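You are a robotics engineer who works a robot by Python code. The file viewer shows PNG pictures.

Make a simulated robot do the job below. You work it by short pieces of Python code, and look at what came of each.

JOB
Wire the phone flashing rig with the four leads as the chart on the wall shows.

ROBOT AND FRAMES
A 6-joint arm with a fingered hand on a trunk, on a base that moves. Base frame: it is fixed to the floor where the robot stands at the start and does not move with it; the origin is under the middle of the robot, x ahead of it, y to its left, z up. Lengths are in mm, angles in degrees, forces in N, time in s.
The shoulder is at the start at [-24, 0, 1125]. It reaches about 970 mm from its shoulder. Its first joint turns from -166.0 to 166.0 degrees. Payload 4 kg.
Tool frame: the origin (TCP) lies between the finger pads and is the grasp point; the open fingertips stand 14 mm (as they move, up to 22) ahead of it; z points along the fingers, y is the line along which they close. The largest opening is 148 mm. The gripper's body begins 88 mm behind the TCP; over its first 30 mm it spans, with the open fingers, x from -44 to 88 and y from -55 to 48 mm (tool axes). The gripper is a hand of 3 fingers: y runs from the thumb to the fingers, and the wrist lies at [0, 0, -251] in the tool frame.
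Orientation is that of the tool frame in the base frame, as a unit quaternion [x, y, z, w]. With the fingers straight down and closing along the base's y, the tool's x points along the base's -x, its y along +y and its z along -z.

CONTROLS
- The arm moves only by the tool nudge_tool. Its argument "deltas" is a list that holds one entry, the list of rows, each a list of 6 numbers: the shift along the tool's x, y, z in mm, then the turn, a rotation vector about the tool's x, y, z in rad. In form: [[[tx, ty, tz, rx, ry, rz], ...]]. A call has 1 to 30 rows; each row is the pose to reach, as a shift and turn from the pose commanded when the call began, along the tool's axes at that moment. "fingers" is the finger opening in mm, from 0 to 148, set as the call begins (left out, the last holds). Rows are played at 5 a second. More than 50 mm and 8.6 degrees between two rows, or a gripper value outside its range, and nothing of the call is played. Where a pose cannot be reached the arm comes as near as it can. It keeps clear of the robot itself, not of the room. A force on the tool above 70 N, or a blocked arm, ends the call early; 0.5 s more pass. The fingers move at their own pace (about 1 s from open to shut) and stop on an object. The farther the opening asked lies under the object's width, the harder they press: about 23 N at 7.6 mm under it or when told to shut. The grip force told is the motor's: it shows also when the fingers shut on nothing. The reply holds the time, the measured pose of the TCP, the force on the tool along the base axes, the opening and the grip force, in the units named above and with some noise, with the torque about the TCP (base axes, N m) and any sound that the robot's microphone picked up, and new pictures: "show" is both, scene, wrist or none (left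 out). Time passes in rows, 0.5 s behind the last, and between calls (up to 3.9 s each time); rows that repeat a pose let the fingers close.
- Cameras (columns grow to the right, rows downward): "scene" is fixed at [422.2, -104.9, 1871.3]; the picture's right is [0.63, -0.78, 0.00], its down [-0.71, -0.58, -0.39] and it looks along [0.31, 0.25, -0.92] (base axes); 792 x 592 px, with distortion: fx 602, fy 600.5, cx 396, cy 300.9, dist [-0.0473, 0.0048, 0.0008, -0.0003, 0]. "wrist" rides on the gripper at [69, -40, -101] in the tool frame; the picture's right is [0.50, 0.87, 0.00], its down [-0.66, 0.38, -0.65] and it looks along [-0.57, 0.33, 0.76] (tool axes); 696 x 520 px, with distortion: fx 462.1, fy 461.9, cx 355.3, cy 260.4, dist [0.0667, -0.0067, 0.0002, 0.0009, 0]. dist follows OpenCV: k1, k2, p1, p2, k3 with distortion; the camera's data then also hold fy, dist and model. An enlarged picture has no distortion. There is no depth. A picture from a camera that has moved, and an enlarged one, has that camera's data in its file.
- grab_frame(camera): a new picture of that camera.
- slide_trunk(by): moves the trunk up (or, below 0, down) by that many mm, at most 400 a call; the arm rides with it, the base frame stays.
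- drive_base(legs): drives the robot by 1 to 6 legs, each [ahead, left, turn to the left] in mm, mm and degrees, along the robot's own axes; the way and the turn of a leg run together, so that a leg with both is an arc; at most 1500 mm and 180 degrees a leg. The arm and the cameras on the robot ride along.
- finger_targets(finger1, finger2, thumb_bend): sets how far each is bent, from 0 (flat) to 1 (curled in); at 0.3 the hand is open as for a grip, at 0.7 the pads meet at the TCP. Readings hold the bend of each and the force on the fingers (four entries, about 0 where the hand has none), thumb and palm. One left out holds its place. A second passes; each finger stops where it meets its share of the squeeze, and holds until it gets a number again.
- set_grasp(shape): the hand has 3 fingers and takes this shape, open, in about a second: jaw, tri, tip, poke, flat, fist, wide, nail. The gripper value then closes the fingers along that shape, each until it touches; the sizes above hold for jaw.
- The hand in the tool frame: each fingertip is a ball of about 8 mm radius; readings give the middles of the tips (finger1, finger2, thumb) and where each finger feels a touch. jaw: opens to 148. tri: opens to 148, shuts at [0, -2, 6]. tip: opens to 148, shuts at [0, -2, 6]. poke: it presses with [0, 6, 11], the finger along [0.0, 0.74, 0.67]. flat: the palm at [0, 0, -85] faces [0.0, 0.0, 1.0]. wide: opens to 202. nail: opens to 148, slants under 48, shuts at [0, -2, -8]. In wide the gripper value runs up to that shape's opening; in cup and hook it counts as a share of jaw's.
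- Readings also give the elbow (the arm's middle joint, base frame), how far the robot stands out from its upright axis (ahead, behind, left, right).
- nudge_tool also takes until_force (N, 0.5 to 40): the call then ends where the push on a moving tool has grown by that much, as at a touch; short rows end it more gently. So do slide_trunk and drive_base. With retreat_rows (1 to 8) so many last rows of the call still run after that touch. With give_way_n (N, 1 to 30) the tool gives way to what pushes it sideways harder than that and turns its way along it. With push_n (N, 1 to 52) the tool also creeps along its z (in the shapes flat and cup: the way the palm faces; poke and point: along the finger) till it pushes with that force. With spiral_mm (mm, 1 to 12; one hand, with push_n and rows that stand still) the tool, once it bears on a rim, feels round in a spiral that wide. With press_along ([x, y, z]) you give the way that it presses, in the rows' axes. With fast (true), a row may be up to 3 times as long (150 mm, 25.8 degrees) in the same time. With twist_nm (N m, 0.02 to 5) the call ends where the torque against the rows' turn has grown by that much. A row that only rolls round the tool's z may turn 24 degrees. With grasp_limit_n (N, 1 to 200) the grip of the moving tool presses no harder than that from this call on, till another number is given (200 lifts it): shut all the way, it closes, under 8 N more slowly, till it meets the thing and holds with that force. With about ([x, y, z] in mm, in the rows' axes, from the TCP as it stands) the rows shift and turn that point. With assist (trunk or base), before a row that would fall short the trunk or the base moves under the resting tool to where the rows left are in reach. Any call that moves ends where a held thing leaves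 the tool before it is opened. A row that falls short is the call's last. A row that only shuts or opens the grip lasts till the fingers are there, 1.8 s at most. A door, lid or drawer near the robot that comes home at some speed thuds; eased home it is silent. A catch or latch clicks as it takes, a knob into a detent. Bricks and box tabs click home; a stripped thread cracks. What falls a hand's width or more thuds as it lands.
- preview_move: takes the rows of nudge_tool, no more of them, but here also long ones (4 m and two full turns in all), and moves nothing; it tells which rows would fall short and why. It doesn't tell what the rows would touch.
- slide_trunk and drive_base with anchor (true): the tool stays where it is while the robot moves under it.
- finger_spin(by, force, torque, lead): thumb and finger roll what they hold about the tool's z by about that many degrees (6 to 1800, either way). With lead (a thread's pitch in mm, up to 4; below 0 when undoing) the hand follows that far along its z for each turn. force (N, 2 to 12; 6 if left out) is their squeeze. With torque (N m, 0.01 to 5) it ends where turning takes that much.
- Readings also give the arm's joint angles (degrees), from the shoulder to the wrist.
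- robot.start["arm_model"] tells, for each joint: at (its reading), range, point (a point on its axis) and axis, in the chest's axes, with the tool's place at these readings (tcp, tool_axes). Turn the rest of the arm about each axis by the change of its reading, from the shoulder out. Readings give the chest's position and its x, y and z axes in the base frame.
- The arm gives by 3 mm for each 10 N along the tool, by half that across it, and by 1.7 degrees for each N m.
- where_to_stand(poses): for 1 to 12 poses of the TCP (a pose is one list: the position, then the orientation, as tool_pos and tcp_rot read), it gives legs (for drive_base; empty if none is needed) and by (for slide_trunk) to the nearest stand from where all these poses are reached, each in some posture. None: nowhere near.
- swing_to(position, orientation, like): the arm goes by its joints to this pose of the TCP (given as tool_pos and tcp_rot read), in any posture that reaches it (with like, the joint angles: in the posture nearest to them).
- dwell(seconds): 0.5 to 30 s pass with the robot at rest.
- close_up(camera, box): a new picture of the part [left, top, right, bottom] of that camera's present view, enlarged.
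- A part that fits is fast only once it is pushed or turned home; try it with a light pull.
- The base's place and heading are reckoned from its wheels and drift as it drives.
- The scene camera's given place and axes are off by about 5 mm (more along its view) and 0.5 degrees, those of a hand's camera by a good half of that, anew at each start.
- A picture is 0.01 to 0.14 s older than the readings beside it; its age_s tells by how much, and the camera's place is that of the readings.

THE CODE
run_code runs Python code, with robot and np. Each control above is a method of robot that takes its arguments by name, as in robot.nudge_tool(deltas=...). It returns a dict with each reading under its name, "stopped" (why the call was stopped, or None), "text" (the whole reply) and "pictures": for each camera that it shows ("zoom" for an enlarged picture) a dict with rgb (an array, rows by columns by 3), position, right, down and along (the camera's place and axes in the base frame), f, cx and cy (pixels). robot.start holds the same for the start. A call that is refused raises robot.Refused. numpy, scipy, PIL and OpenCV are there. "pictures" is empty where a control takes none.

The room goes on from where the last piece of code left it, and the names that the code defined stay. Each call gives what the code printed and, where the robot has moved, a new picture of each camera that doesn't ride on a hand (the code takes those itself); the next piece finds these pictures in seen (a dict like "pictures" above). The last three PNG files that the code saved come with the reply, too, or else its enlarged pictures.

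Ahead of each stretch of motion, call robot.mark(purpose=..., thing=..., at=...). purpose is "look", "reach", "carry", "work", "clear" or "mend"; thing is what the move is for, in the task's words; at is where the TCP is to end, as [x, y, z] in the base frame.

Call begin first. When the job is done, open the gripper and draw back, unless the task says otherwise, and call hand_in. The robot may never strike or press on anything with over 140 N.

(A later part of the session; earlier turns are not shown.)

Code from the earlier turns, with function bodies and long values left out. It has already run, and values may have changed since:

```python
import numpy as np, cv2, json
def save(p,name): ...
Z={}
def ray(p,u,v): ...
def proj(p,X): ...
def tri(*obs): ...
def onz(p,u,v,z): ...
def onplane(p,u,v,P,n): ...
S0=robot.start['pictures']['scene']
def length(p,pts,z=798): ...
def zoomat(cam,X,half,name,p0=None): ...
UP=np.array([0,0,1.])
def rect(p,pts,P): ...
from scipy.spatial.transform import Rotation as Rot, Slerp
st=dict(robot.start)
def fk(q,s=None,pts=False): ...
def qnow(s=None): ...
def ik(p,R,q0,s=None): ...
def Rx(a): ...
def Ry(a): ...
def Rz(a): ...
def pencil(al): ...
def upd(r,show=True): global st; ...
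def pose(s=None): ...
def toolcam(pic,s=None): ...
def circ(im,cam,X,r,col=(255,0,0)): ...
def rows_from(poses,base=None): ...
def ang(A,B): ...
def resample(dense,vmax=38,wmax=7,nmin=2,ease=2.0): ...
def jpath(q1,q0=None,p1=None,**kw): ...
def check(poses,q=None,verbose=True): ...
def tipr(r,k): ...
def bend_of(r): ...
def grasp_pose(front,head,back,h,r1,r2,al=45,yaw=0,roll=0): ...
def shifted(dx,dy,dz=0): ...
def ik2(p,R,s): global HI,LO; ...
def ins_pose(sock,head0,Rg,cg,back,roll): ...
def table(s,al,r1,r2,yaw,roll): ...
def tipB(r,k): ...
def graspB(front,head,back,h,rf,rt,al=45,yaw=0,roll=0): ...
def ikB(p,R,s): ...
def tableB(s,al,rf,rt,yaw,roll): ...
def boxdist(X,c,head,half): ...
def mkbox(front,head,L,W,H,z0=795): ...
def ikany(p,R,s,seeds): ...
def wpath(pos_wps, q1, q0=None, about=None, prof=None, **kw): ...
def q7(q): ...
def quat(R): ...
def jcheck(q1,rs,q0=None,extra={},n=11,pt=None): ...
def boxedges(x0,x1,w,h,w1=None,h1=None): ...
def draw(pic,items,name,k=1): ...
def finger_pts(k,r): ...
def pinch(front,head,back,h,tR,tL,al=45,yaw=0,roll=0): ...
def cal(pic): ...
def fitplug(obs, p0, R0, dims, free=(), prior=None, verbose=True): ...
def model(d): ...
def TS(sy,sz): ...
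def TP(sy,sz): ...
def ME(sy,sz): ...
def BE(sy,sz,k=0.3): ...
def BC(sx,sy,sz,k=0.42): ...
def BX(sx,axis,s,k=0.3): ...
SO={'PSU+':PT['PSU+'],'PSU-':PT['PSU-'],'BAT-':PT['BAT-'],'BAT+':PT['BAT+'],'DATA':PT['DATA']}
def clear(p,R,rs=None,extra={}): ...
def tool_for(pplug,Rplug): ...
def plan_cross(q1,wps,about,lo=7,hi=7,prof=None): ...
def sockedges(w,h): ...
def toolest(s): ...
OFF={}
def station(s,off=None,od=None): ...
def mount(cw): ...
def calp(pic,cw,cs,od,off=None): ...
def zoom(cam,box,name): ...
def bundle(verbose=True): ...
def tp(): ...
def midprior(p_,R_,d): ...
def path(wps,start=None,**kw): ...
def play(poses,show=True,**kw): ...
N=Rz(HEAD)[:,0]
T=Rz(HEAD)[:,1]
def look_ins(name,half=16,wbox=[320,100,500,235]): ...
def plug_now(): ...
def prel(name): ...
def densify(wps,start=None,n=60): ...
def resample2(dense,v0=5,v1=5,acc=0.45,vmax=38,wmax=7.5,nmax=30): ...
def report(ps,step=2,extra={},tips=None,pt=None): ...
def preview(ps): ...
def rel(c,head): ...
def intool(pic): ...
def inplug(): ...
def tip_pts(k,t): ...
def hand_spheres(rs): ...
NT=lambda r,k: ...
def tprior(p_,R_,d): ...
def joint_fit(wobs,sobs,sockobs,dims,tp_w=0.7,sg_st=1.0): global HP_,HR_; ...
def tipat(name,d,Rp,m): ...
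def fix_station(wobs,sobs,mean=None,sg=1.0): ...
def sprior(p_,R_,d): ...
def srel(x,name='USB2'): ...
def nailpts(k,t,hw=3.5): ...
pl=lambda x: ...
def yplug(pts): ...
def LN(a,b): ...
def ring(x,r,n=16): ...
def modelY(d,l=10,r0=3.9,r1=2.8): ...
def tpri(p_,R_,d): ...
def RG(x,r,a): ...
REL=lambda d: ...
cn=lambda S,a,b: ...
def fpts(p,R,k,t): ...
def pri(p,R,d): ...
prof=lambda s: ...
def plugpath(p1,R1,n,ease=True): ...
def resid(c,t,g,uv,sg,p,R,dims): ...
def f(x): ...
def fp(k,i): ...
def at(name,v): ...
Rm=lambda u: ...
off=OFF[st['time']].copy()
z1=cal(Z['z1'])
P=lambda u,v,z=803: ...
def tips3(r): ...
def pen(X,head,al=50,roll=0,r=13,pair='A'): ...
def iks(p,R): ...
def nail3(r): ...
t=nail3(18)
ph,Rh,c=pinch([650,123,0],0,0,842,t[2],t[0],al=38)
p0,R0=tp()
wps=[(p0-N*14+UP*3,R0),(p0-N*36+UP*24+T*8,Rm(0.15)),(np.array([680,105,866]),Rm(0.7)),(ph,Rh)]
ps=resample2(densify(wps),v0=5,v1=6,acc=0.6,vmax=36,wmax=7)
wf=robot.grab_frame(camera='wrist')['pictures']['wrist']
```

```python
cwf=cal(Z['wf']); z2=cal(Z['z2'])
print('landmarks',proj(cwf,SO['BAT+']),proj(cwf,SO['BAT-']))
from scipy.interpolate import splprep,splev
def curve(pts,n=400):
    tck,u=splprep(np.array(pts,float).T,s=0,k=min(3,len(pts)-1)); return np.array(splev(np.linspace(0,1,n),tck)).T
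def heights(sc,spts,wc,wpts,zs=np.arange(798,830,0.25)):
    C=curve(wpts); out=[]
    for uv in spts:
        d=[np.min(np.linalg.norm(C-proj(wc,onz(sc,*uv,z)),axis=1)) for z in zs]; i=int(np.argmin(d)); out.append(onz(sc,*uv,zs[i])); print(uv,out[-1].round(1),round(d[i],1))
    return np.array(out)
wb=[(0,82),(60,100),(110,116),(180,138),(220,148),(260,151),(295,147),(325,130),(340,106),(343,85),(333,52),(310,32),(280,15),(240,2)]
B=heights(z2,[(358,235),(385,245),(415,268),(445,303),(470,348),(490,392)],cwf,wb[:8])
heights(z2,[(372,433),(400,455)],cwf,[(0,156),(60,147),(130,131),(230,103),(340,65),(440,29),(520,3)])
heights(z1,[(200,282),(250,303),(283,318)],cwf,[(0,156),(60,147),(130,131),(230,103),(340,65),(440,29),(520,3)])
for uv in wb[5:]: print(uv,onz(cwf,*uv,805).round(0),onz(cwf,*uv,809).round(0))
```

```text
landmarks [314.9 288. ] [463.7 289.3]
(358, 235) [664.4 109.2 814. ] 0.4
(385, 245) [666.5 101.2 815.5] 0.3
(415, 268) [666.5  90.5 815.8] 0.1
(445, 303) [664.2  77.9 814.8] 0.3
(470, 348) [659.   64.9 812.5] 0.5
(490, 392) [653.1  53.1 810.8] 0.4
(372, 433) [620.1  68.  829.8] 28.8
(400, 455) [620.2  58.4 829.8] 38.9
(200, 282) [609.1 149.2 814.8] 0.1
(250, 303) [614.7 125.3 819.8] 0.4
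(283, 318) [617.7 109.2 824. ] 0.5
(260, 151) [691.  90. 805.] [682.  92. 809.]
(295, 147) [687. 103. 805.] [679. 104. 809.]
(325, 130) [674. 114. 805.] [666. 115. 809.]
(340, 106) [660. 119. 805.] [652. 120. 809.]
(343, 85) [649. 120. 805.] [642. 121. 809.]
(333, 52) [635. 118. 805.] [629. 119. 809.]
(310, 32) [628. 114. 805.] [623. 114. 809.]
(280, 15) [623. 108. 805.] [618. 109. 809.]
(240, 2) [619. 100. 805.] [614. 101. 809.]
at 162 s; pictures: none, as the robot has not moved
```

```python
t=[np.array(x) for x in st['fingertips']]
pk,Rk,c=pinch([654,118.8,0],-4,0,812,t[2],t[0],al=38)
print(clear(pk,Rk)['table'])
robot.mark(purpose='reach',thing='black lead, at its bend',at=[float(x) for x in pk])
p0,R0=tp(); d=pk-p0
ps=[(p0+np.array([d[0]*a,d[1]*a,d[2]*b]),Rk) for a,b in((0.5,.2),(0.9,.48),(1,.75),(1,.92),(1,1))]
r=play(ps); OFF[st['time']]=off*0.7
w=zoom('wrist',[230,110,490,305],'wi')
```

```text
[(2.3, 'thmid1.0'), (2.6, 'f1mid1.0'), (3.3, 'f1dist1.0'), (3.3, 'thdist0.6')]
t 163.6 pos [667.3, 118.4, 812.1] F [-0.4, 0.2, -0.5] M [-0.02, -0.03, 0.0] stopped None
  q [-16.7, 43.2, 0.0, 114.4, -144.5, 25.1, 103.2] bend [0.69, 0.7, 0.57] tips [[17.1, 10.1, -7.6], [-16.3, 9.5, -7.7], [-0.2, -18.9, -7.5]] ff [0.0, 0.0, 0.0, 0.1, 0.0, 0.0] w 22.8
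   {"joints allow a turn about the tool's z of": [70.0, -270.0]}
at 164 s; pictures: scene, wi.png
```

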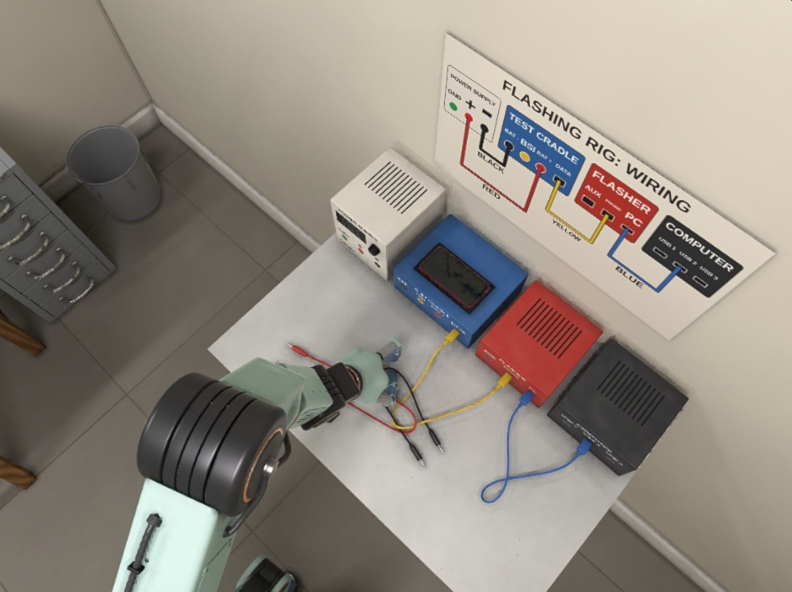

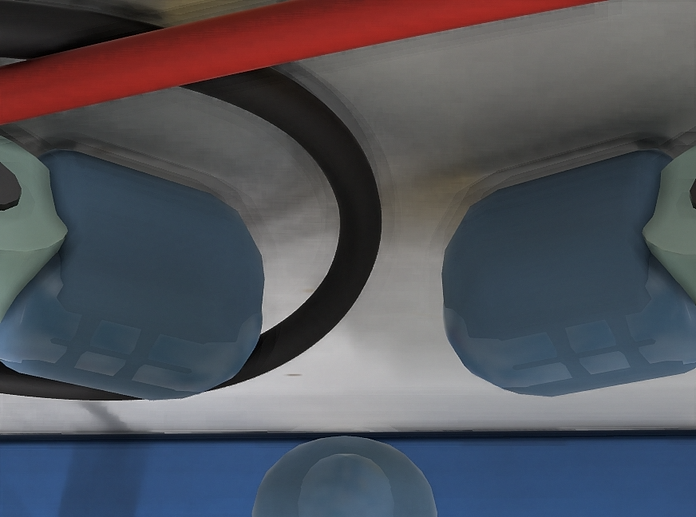

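```python
p0,R0=tp()
r=play([(p0,R0)],fingers=0,grasp_limit_n=8); OFF[st['time']]=off*0.7
w=zoom('wrist',[230,110,490,305],'wi')
s=zoomat('scene',np.array([660,90,805]),45,'z2',cal(S0))
```

```text
t 164.9 pos [667.3, 118.6, 812.3] F [-0.4, -0.2, 0.1] M [-0.01, 0.0, 0.0] stopped None
  q [-16.7, 43.2, 0.0, 114.4, -144.5, 25.1, 103.2] bend [0.73, 0.74, 0.64] tips [[8.3, 5.1, -5.3], [-7.3, 4.5, -5.8], [0.3, -8.1, -5.6]] ff [0.0, 0.0, 0.1, 0.1, 0.1, 0.1] w 0.0
   {'mean force': [0.02, 0.15, 0.28], "joints allow a turn about the tool's z of": [70.0, -270.0]}
at 165 s; pictures: scene, wi.png, z2.png
```

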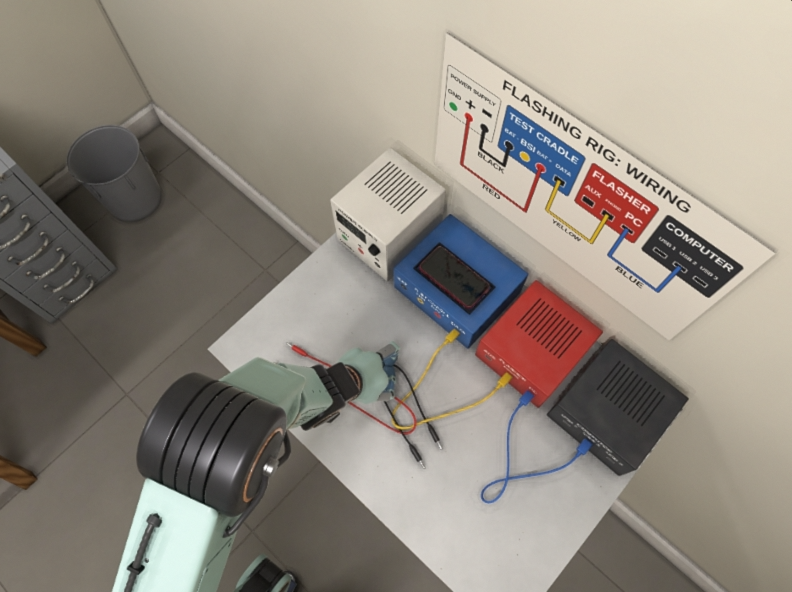

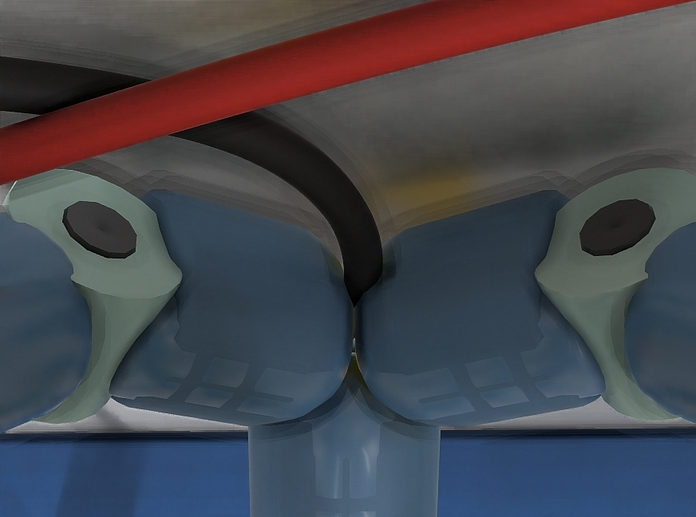

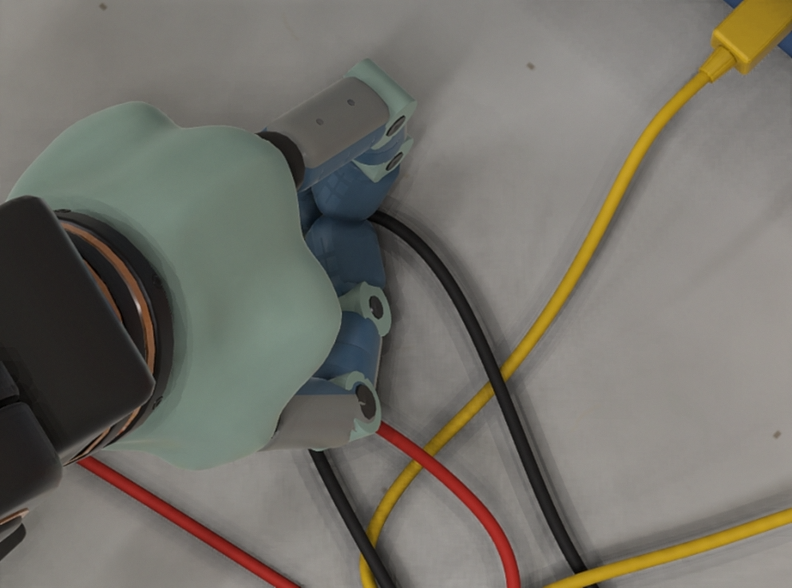

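```python
p0,R0=tp()
robot.mark(purpose='work',thing='black lead: draw it out from under the other leads',at=[float(x) for x in p0+np.array([18,140,3])])
ps=[(p0+np.array([0.13*d,d,min(3,d*0.2)]),R0) for d in(4,11,20,30,40,50,60,70,78)]
r=play(ps); OFF[st['time']]=off*0.7
w=zoom('wrist',[130,20,590,365],'wi')
s=zoomat('scene',np.array([650,70,805]),62,'z2',cal(S0))
```

```text
t 167.5 pos [678.2, 197.9, 815.7] F [-0.6, -0.6, 0.7] M [-0.03, -0.03, 0.0] stopped None
  q [-25.2, 45.6, 0.0, 106.7, -123.1, 24.1, 88.1] bend [0.74, 0.74, 0.64] tips [[6.4, 5.0, -7.6], [-7.3, 4.5, -5.8], [0.0, -7.2, -7.0]] ff [0.0, 0.0, 0.0, 0.1, 0.0, 0.0] w 0.0
   {"joints allow a turn about the tool's z of": [80.0, -260.0]}
at 168 s; pictures: scene, wi.png, z2.png
```

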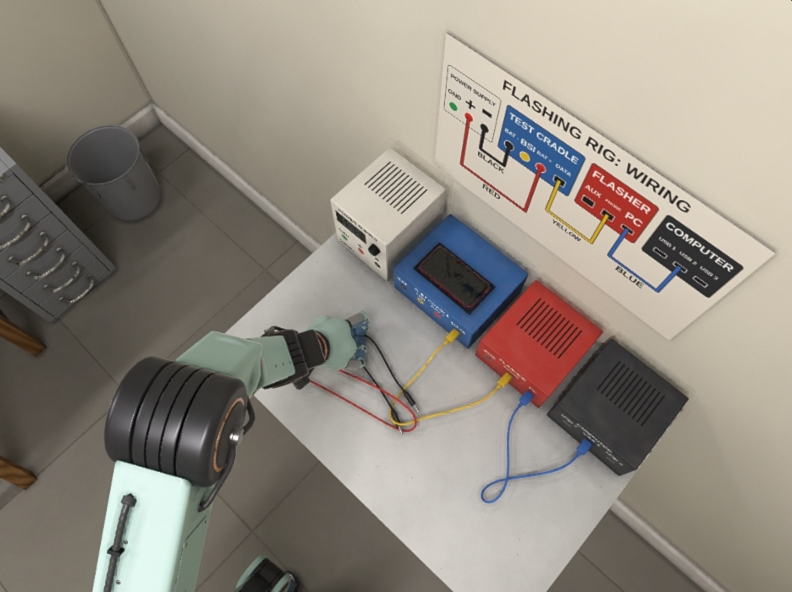

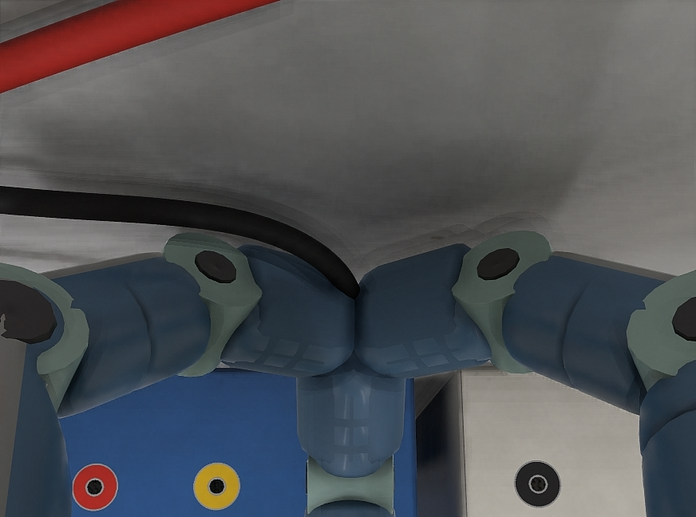

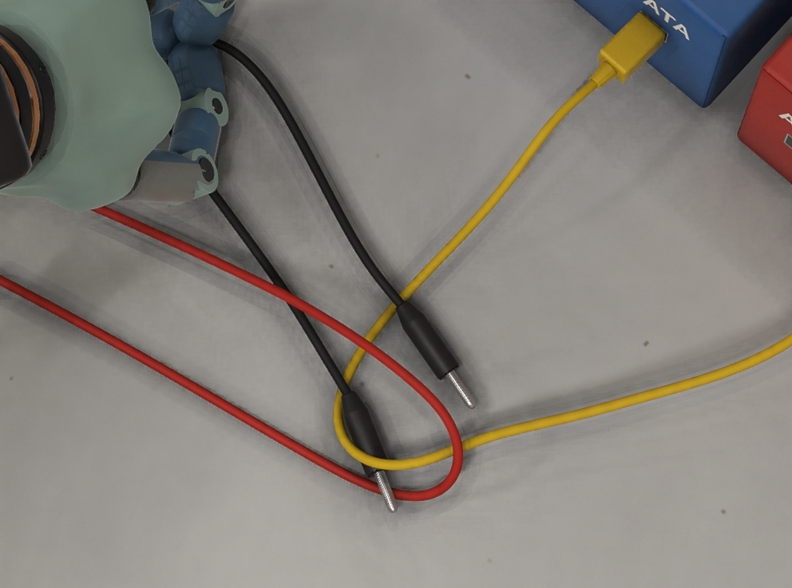

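```python
p0,R0=tp()
ps=[(p0+np.array([-0.03*d,d,-2*d/60]),R0) for d in(5,14,25,36,46,54,60)]
r=play(ps); OFF[st['time']]=off*0.7
s=zoomat('scene',np.array([640,130,805]),62,'z2',cal(S0))
```

```text
t 169.5 pos [674.3, 257.6, 813.2] F [-0.4, -0.9, 0.4] M [0.03, -0.05, -0.01] stopped None
  q [-31.3, 48.3, 0.0, 100.7, -108.5, 25.3, 77.8] bend [0.74, 0.74, 0.64] tips [[6.4, 5.0, -7.6], [-7.3, 4.5, -5.8], [0.0, -7.2, -7.0]] ff [0.0, 0.0, 0.0, 0.0, 0.0, 0.0] w 0.0
   {"joints allow a turn about the tool's z of": [90.0, -250.0]}
at 169 s; pictures: scene, z2.png
```

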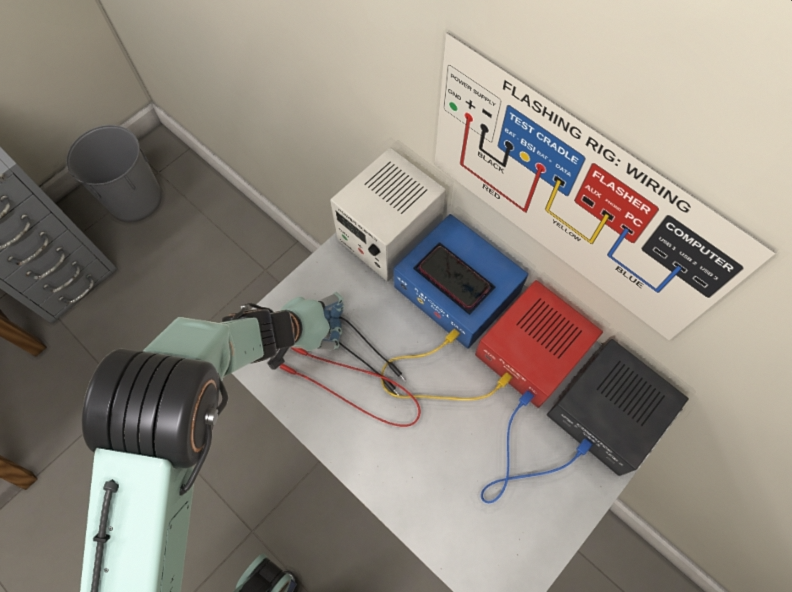

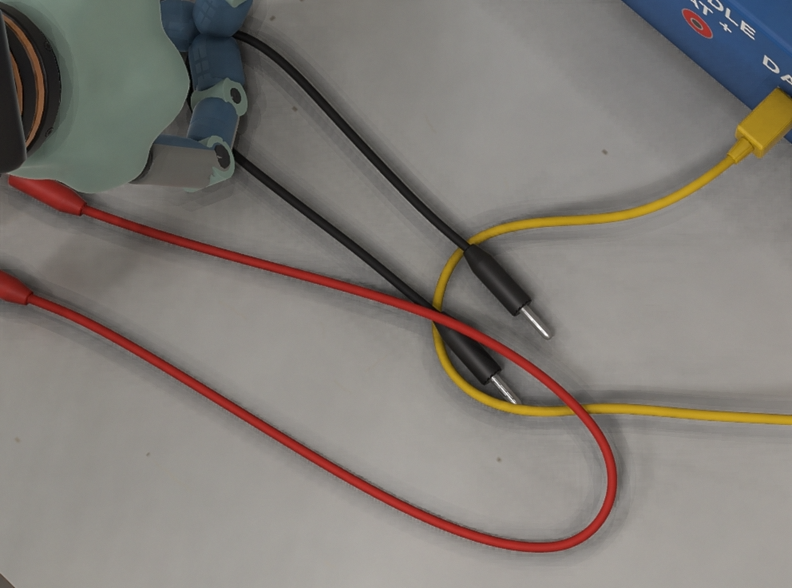

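```python
p0,R0=tp()
Ry_=lambda a: Rz(a)@R0
wps=[(np.array([674,243,862]),R0),(np.array([674,205,918]),Ry_(2)),(np.array([680,165,962]),Ry_(4)),(np.array([705,143,986]),Ry_(6)),(np.array([738,138,990]),Ry_(8))]
ps=resample2(densify(wps),v0=5,v1=5,acc=0.3,vmax=22,wmax=7)
report(ps,1); preview(ps)
```

```text
0 [674. 255. 818.] [ -31.   48.  101. -109.   25.   78.] 0 (9.9, 'thmid1.0') {}
1 [674. 254. 825.] [ -31.   47.  102. -108.   25.   77.] 0 (17.2, 'thmid1.0') {}
2 [674. 252. 835.] [ -31.   45.  103. -107.   25.   75.] 0 (26.9, 'thmid1.0') {}
3 [674. 248. 847.] [ -31.   43.  104. -105.   24.   73.] 0 (39.7, 'thmid1.0') {}
4 [674. 242. 864.] [ -30.   41.  105. -103.   24.   71.] 0 (56.3, 'thmid1.0') {}
5 [674. 232. 883.] [ -29.   38.  106. -101.   23.   68.] 0 (74.8, 'thmid1.0') {}
6 [674. 220. 900.] [ -28.   35.  108. -101.   21.   66.] 0 (91.8, 'thmid1.0') {}
7 [674. 206. 916.] [ -26.   33.  110. -101.   20.   63.] 0 (108.3, 'thmid1.0') {}
8 [675. 193. 932.] [-25.  30. 111. -99.  18.  60.] 0 (124.5, 'thmid1.0') {}
9 [677. 179. 948.] [-23.  27. 112. -97.  17.  55.] 0 (139.8, 'thmid1.0') {}
10 [680. 164. 963.] [-21.  25. 112. -93.  15.  49.] 0 (155.0, 'thmid1.0') {}
11 [690. 152. 977.] [-19.  24. 111. -86.  13.  39.] 0 (168.8, 'thmid1.0') {}
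12 [703. 144. 985.] [-17.  24. 109. -76.  11.  28.] 0 (177.4, 'thmid1.0') {}
13 [715. 140. 988.] [-16.  25. 107. -68.  11.  18.] 0 (180.3, 'thmid1.0') {}
14 [725. 139. 989.] [-16.  26. 105. -62.  10.  10.] 0 (181.6, 'thmid1.0') {}
15 [732. 138. 990.] [-15.  26. 103. -57.  10.   5.] 0 (182.1, 'thmid1.0') {}
16 [738. 138. 990.] [-15.  27. 102. -53.  10.   1.] 0 (182.2, 'thmid1.0') {}
17 every row is in reach
at 169 s; pictures: scene
```

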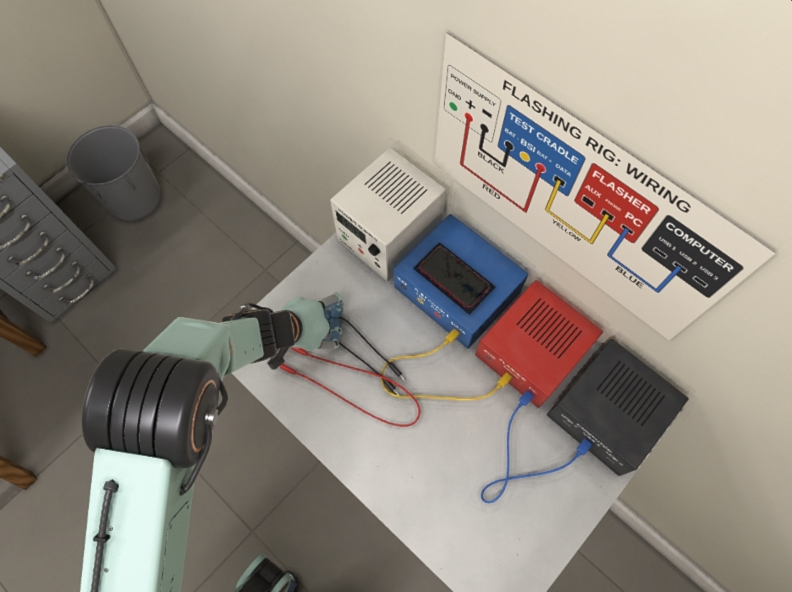

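```python
robot.mark(purpose='carry',thing='black lead: lift it off the yellow cord and lay it before its sockets',at=[655.0,288.0,822.0])
r=play(ps[:7])
s=zoomat('scene',np.array([650,150,820]),62,'z2',cal(S0))
wf=robot.grab_frame(camera='wrist')['pictures']['wrist']; save(wf,'w.png')
```

```text
t 171.3 pos [674.4, 221.3, 899.7] F [0.3, -0.9, -1.0] M [-0.01, -0.01, -0.04] stopped None
  q [-28.1, 35.3, 0.0, 107.7, -100.0, 21.5, 64.7] bend [0.74, 0.74, 0.64] tips [[6.4, 5.0, -7.6], [-7.3, 4.5, -5.8], [0.0, -7.2, -7.0]] ff [0.0, 0.1, 0.0, 0.1, 0.1, 0.0] w 0.0
   {"joints allow a turn about the tool's z of": [110.0, -230.0]}
at 172 s; pictures: scene, z2.png, w.png
```

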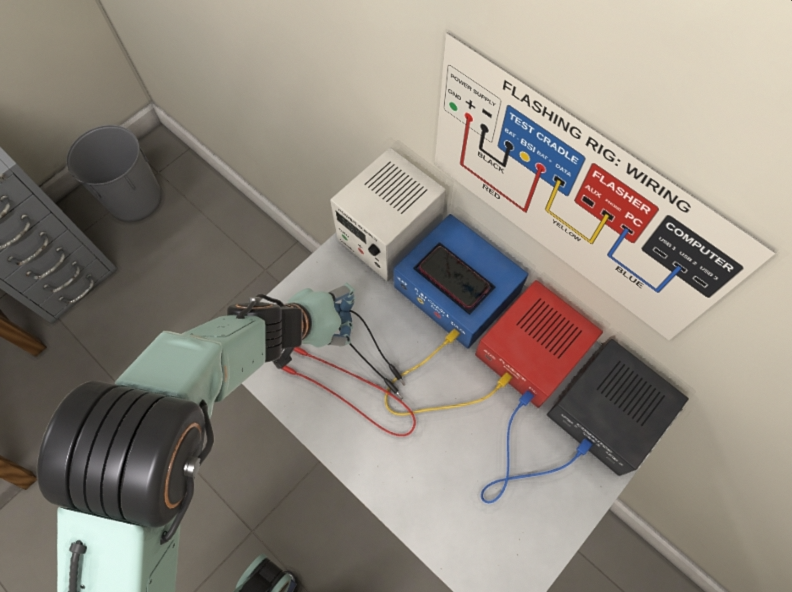

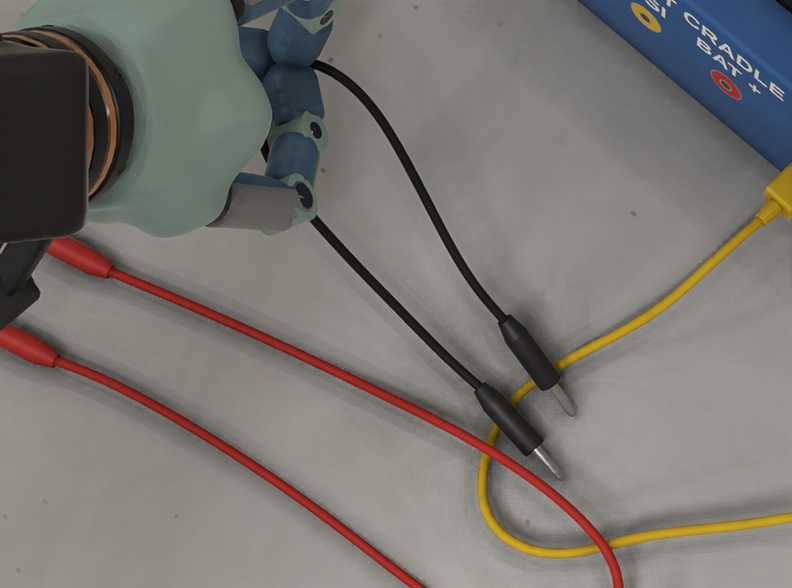

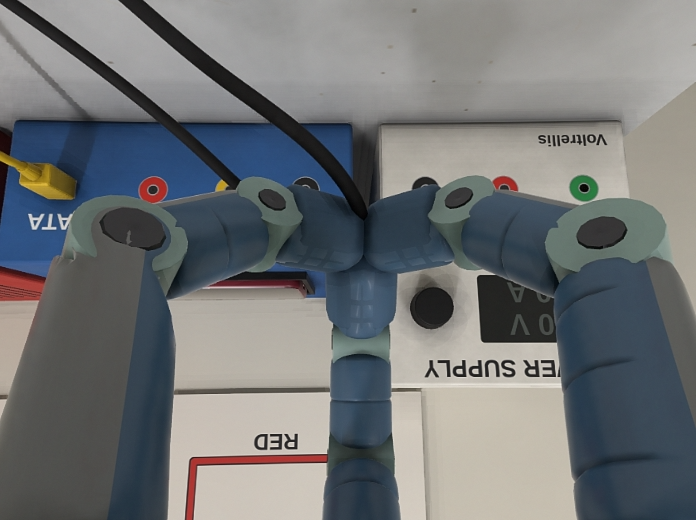

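```python
r=play(ps[7:])
s=zoomat('scene',np.array([720,140,880]),62,'z2',cal(S0))
wf=robot.grab_frame(camera='wrist')['pictures']['wrist']; save(wf,'w.png'); wf['cam']='wrist'; wf['st']=st; Z['wf']=wf
```

```text
t 174.5 pos [738.3, 138.6, 990.7] F [1.1, 0.0, -0.4] M [0.0, 0.02, -0.04] stopped None
  q [-14.9, 26.9, 0.0, 102.4, -54.7, 10.2, 2.6] bend [0.74, 0.74, 0.64] tips [[6.4, 5.0, -7.6], [-7.3, 4.5, -5.8], [0.0, -7.2, -7.0]] ff [0.0, 0.0, 0.0, 0.1, 0.0, 0.0] w 0.0
   {"joints allow a turn about the tool's z of": [170.0, -170.0]}
at 175 s; pictures: scene, z2.png, w.png
```

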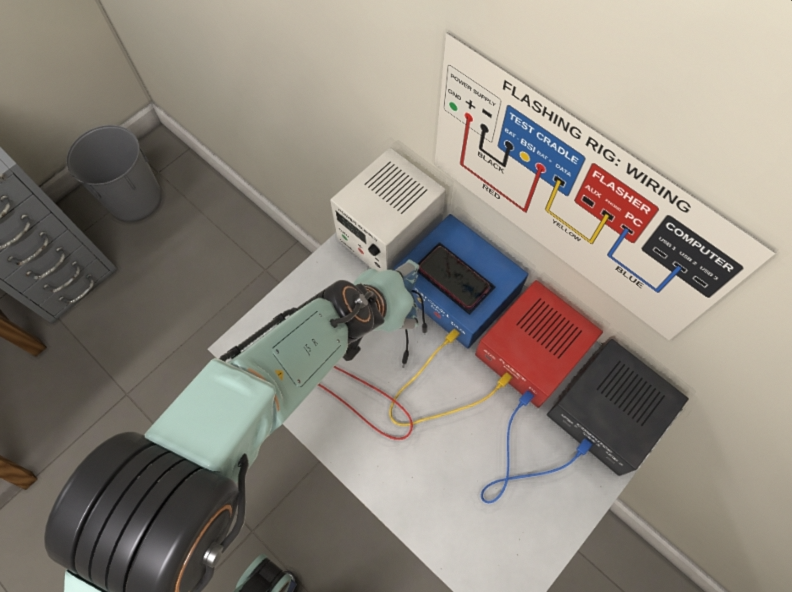

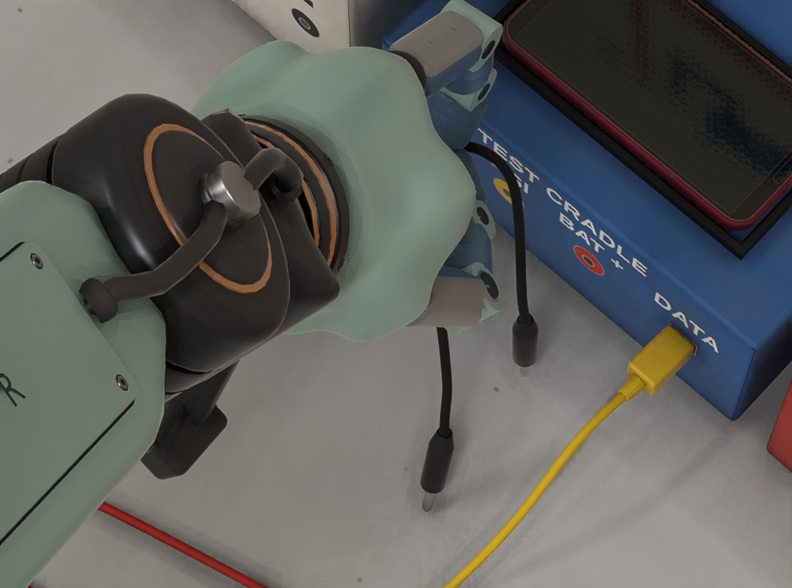

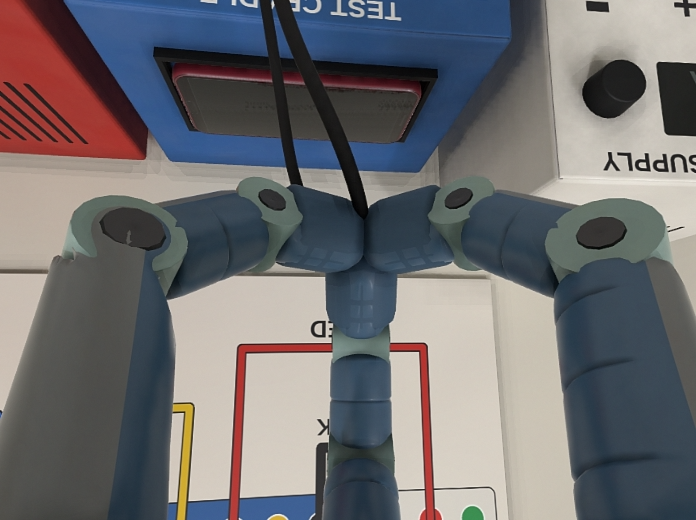

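```python
z2=cal(Z['z2'])
for z in(800,810,820,830): print(z,'B1 tip',onz(z2,428,510,z).round(0),'tail',onz(z2,445,432,z+46).round(0),'B2 tip',onz(z2,526,378,z).round(0),'tail',onz(z2,525,318,z+47).round(0))
for uv in((628,395),(580,440),(520,515),(450,585)): print(onz(z2,*uv,815).round(0))
```

```text
800 B1 tip [682.  95. 800.] tail [699. 101. 846.] B2 tip [749.  99. 800.] tail [754. 105. 847.]
810 B1 tip [680.  93. 810.] tail [696.  99. 856.] B2 tip [746.  97. 810.] tail [750. 103. 857.]
820 B1 tip [677.  91. 820.] tail [693.  97. 866.] B2 tip [743.  95. 820.] tail [747. 101. 867.]
830 B1 tip [675.  89. 830.] tail [691.  95. 876.] B2 tip [740.  93. 830.] tail [744.  99. 877.]
[764.  61. 815.]
[738.  64. 815.]
[699.  64. 815.]
[661.  67. 815.]
at 175 s; pictures: none, as the robot has not moved
```

```python
p0,R0=tp()
wps=[(np.array([733,162,976]),R0),(np.array([712,203,928]),R0),(np.array([685,245,872]),R0),(np.array([668,268,838]),R0),(np.array([663,276,821]),R0)]
ps=resample2(densify(wps),v0=5,v1=5,acc=0.3,vmax=24,wmax=7)
report(ps,3); preview(ps)
r=play(ps)
s=zoomat('scene',np.array([690,170,805]),62,'z2',cal(S0))
```

```text
0 [737. 144. 988.] [-16.  27. 102. -57.  11.   5.] 0 (180.3, 'thmid1.0') {}
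3 [730. 169. 970.] [-19.  29. 103. -71.  12.  22.] 0 (161.7, 'thmid1.0') {}
6 [709. 209. 921.] [-23.  34. 104. -98.  14.  53.] 0 (112.8, 'thmid1.0') {}
9 [683. 248. 867.] [ -28.   41.  105. -113.   19.   73.] 0 (59.4, 'thmid1.0') {}
12 [666. 271. 833.] [ -31.   45.  104. -118.   22.   80.] 0 (25.2, 'thmid1.0') {}
14 [663. 276. 821.] [ -32.   47.  104. -119.   23.   82.] 0 (13.1, 'thmid1.0') {}
15 every row is in reach
t 179.1 pos [661.9, 274.0, 821.6] F [0.5, 0.3, 0.4] M [-0.01, 0.01, -0.03] stopped None
  q [-31.9, 46.3, 0.0, 104.1, -119.9, 23.3, 83.1] bend [0.74, 0.74, 0.64] tips [[6.4, 5.0, -7.6], [-7.3, 4.5, -5.8], [0.0, -7.2, -7.0]] ff [0.0, 0.0, 0.0, 0.1, 0.0, 0.0] w 0.0
   {"joints allow a turn about the tool's z of": [90.0, -250.0]}
at 179 s; pictures: scene, z2.png
```

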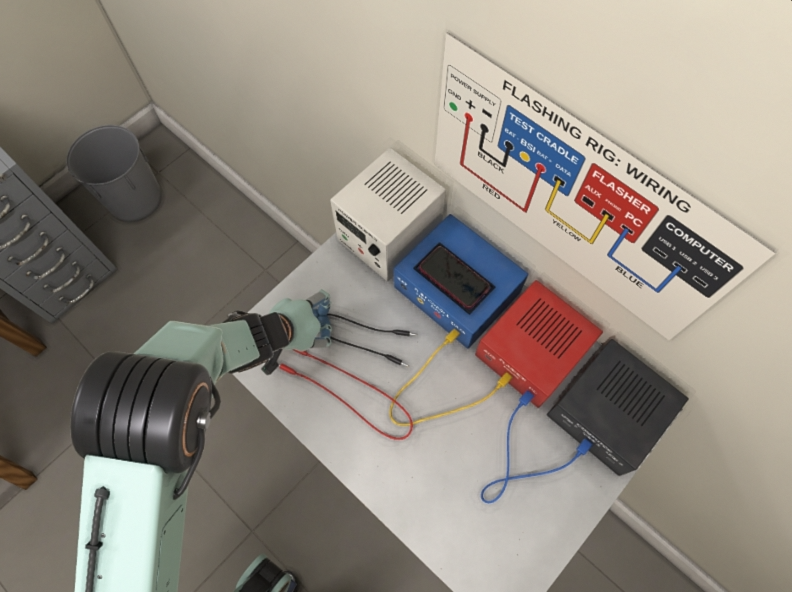

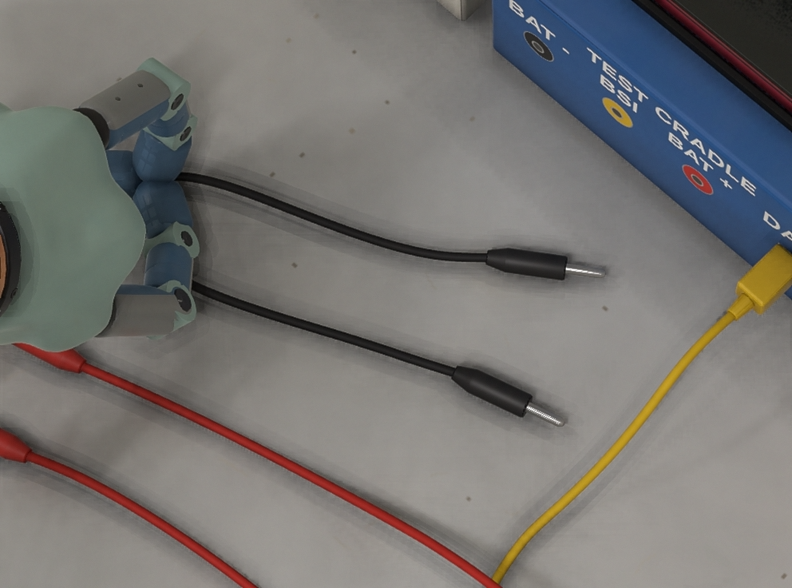

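```python
p0,R0=tp()
robot.mark(purpose='clear',thing='black lead',at=[float(x) for x in p0+np.array([3,-14,42])])
r=play([(p0+np.array(v,float),R0) for v in((0,0,0),(0,-2,5),(1,-5,16),(2,-9,30),(3,-14,42))],fingers=32,grasp_limit_n=14)
s=zoomat('scene',np.array([690,170,805]),62,'z2',cal(S0))
wf=robot.grab_frame(camera='wrist')['pictures']['wrist']; save(wf,'w.png')
```

```text
t 181.4 pos [663.9, 261.5, 863.1] F [0.1, 0.4, 0.2] M [-0.04, 0.01, -0.01] stopped None
  q [-30.7, 40.4, 0.0, 106.5, -112.7, 21.0, 74.2] bend [0.66, 0.66, 0.54] tips [[21.4, 12.8, -8.0], [-21.3, 12.6, -8.7], [-0.9, -23.7, -9.0]] ff [0.1, 0.1, 0.0, 0.0, 0.1, 0.1] w 32.3
   {"joints allow a turn about the tool's z of": [100.0, -250.0]}
at 181 s; pictures: scene, z2.png, w.png
```

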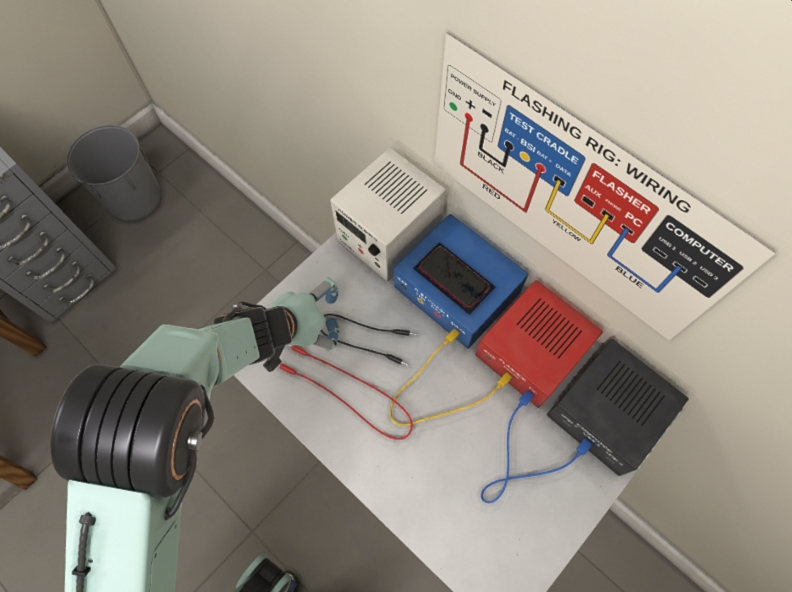

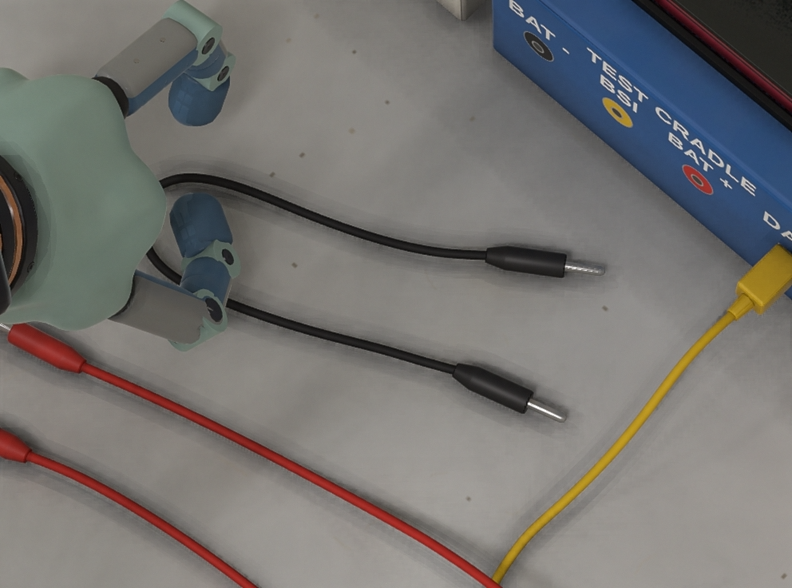

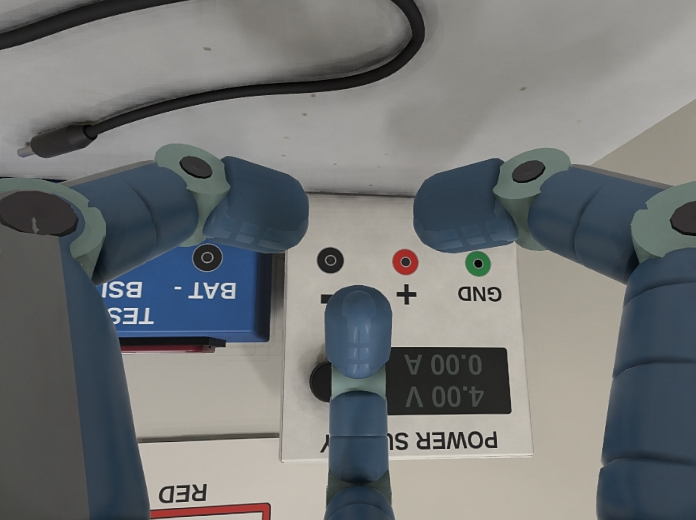

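```python
print(onz(z2,527,261,805.5),onz(z2,495,390,805.5))
s=zoomat('scene',onz(z2,540,263,805.5),12,'sb2',cal(S0)); s=zoomat('scene',onz(z2,508,393,805.5),12,'sb1',cal(S0))
w=zoom('wrist',[180,170,510,350],'wsock')
for n in('BAT-','PSU-','PSU+'): print(n,proj(cal(w),SO[n]))
```

```text
[787.  128.1 805.5] [735.8 104.2 805.5]
BAT- [ 51.2 249.1]
PSU- [312.  255.2]
PSU+ [471.6 258.6]
at 181 s; pictures: sb2.png, sb1.png, wsock.png
```

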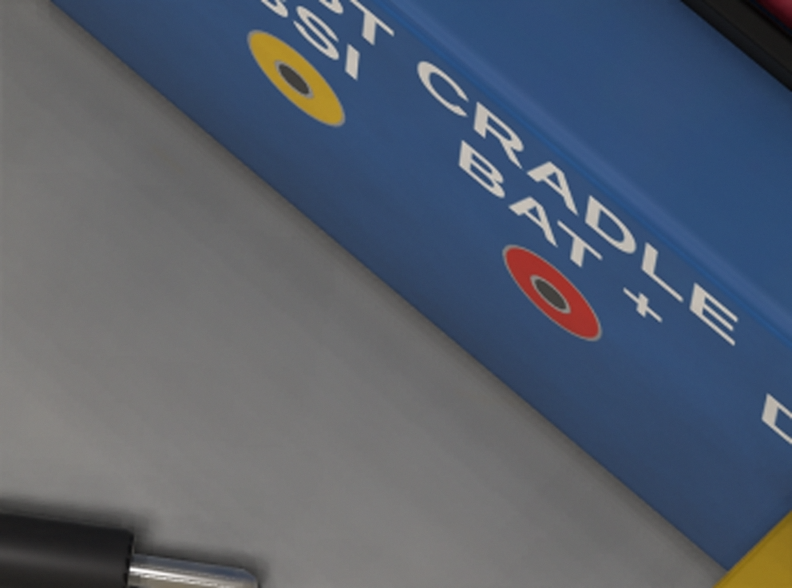

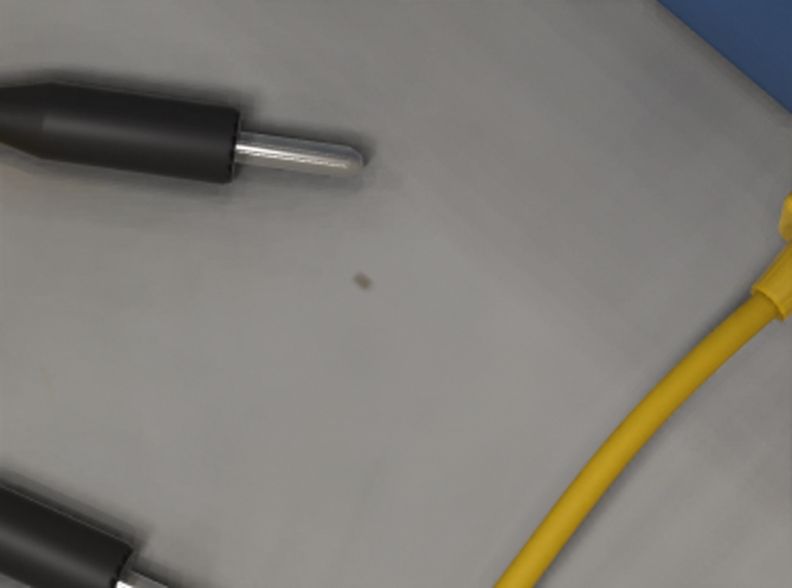

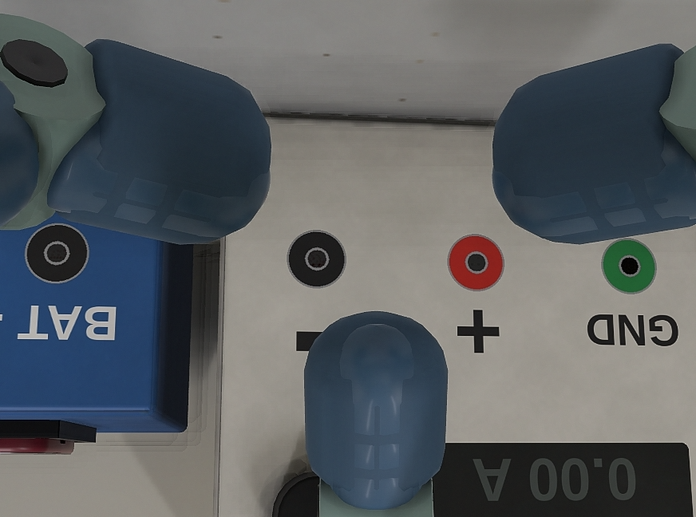

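```python
z2=cal(Z['z2'])
s=zoomat('scene',onz(z2,540,263,805.5),14,'sb2',cal(S0)); s=zoomat('scene',onz(z2,508,393,805.5),14,'sb1',cal(S0))
```

```text
at 181 s; pictures: sb2.png, sb1.png
```

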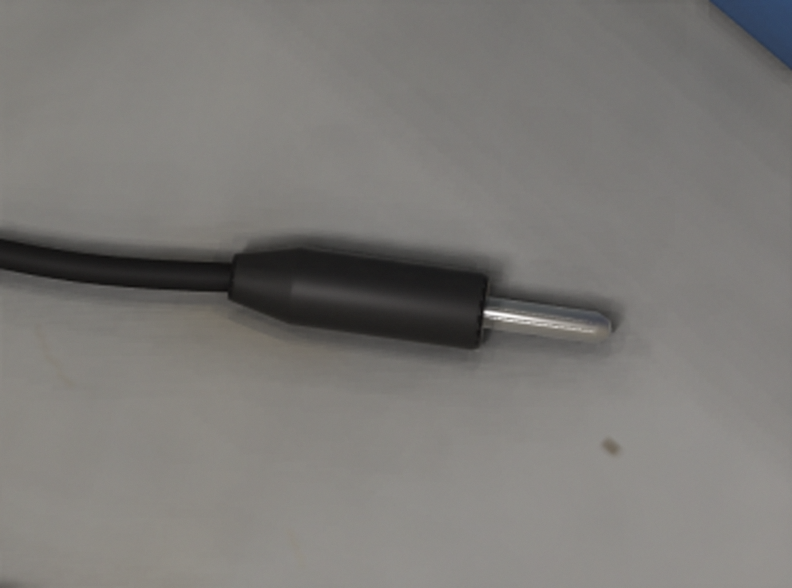

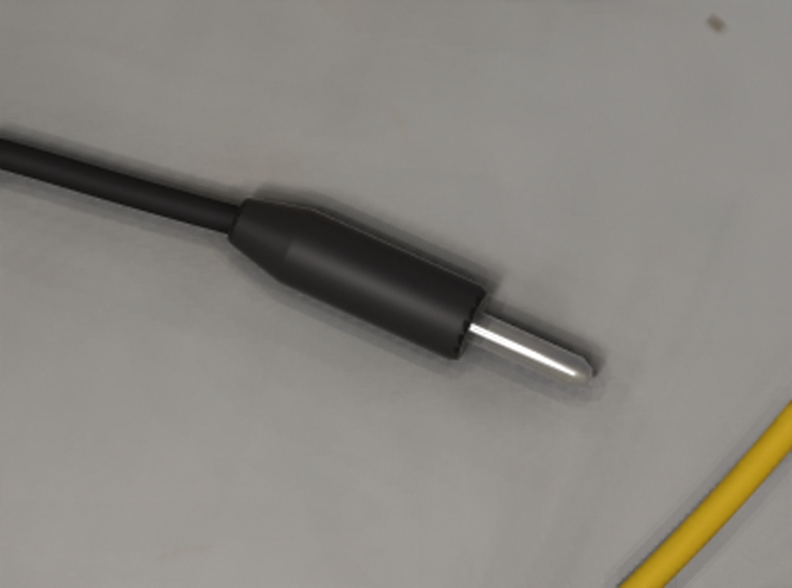

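```python
c2=cal(Z['sb2']); c1=cal(Z['sb1'])
def banana(c,tail,front,tip,z=805):
    a,b,t=[onz(c,*uv,z) for uv in(tail,front,tip)]; d=t-a; h=np.degrees(np.arctan2(d[1],d[0])); print('tail',a.round(1),'front',b.round(1),'tip',t.round(1),'L',np.linalg.norm(b-a).round(1),'pin',np.linalg.norm(t-b).round(1),'head',round(h,1)); return b,h
b2,hb2=banana(c2,(232,277),(482,313),(612,328)); b1,hb1=banana(c1,(238,217),(472,326),(594,375))
def width(c,u1,u2,X): 
    a=ray(c,*u1)[1]; b=ray(c,*u2)[1]; return np.linalg.norm(a/np.linalg.norm(a)-b/np.linalg.norm(b))*np.linalg.norm(X-c['position'])
print('dia',width(c2,(405,262),(395,339),b2),width(c1,(400,246),(366,317),b1),'pin',width(c2,(552,305),(548,337),b2),'tail',width(c2,(235,254),(229,300),b2),'cyl len',np.linalg.norm(onz(c2,297,286,805)-b2))
for al in(40,44):
    t=tips3(16); pk,Rk,c=pinch(b2,hb2,20,808.3,t[2],t[0],al=al)
    print(al,iks(pk,Rk),clear(pk,Rk,t,{'B1':mkbox(b1,hb1,-32,10,10,800)}),'cam',(pk+Rk@np.array([76,-44,-110])).round(0))
```

```text
tail [724.4 154.9 805. ] front [740.3 127.7 805. ] tip [748.9 113.9 805. ] L 31.5 pin 16.3 head -59.2
tail [680.  134.3 805. ] front [687.2 103.3 805. ] tip [691.7  87.8 805. ] L 31.9 pin 16.1 head -75.9
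dia 9.66080841333603 9.57851448462629 pin 4.0105193697768575 tail 5.773048052893547 cyl len 23.318429203049167
40 [[-26, 60, 70, -56, 55, 64], [-26, 60, 70, 124, -55, -116]] {'table': [(-0.4, 'f1dist1.0'), (-0.4, 'thdist1.0'), (5.0, 'f1mid1.0'), (5.0, 'thmid1.0')], 'B1': (5.3, 'thmid1.0')} cam [660. 261. 846.]
44 [[-28, 61, 70, -60, 58, 68], [-28, 61, 70, 120, -58, -112]] {'table': [(-0.4, 'f1dist1.0'), (-0.4, 'thdist1.0'), (3.7, 'f1mid1.0'), (3.7, 'thmid1.0')], 'B1': (5.0, 'thmid1.0')} cam [659. 263. 836.]
at 181 s; pictures: none, as the robot has not moved
```

```python
t=tips3(16); pk,Rk,c=pinch(b2,hb2,20,808.3,t[2],t[0],al=42); hov=pk+UP*17
robot.mark(purpose='reach',thing='black lead, far plug',at=[float(x) for x in hov])
r=upd(robot.set_grasp(shape='tip'))
p0,R0=tp(); sl=Slerp([0,1],Rot.from_matrix([R0,Rk]))
wps=[(np.array([680,215,866]),Rm(0.35)),(np.array([712,160,856]),Rm(0.85)),(hov,Rk)]
ps=resample2(densify(wps),v0=5,v1=5,acc=0.5,vmax=34,wmax=7)
report(ps,1,tips=tips3(16)); preview(ps)
```

```text
t 182.3 pos [663.8, 261.7, 862.9] F [0.8, 0.3, -0.5] M [0.0, -0.05, 0.02] stopped None
  q [-30.8, 40.4, 0.0, 106.5, -112.7, 21.0, 74.2] bend [0.31, 0.31, 0.32] tips [[69.9, 40.3, 6.2], [-69.5, 40.1, 6.5], [0.6, -79.8, 6.4]] ff [0.0, 0.0, 0.1, 0.0, 0.0, 0.1] w 143.1
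0 [665. 259. 863.] [ -31.   40.  106. -111.   22.   74.] 0 (45.1, 'f1dist1.0') {}
1 [666. 254. 864.] [ -31.   41.  106. -109.   23.   73.] 0 (45.7, 'f1dist1.0') {}
2 [668. 247. 865.] [ -31.   41.  106. -105.   24.   72.] 0 (46.4, 'f1dist1.0') {}
3 [672. 236. 866.] [-31.  41. 105. -99.  27.  70.] 0 (47.1, 'f1dist1.0') {}
4 [677. 222. 866.] [-31.  42. 103. -92.  30.  69.] 0 (47.5, 'f1dist1.0') {}
5 [682. 210. 866.] [-31.  43. 100. -86.  34.  68.] 0 (47.4, 'f1dist1.0') {}
6 [688. 198. 865.] [-31.  45.  97. -80.  38.  67.] 0 (46.4, 'f1dist1.0') {}
7 [694. 186. 863.] [-31.  46.  93. -74.  41.  66.] 0 (44.8, 'f1dist1.0') {}
8 [701. 175. 861.] [-30.  49.  89. -69.  45.  66.] 0 (42.3, 'f1dist1.0') {}
9 [709. 164. 857.] [-29.  51.  84. -65.  50.  66.] 0 (38.9, 'f1dist1.0') {}
10 [717. 155. 852.] [-28.  54.  79. -62.  53.  66.] 0 (33.7, 'f1dist1.0') {}
11 [723. 149. 845.] [-28.  56.  76. -60.  55.  65.] 0 (26.5, 'f1dist1.0') {}
12 [728. 145. 839.] [-27.  58.  73. -58.  56.  65.] 0 (20.6, 'f1dist1.0') {}
13 [731. 143. 835.] [-27.  59.  71. -58.  57.  65.] 0 (16.6, 'f1dist1.0') {}
14 every row is in reach
at 182 s; pictures: scene
```

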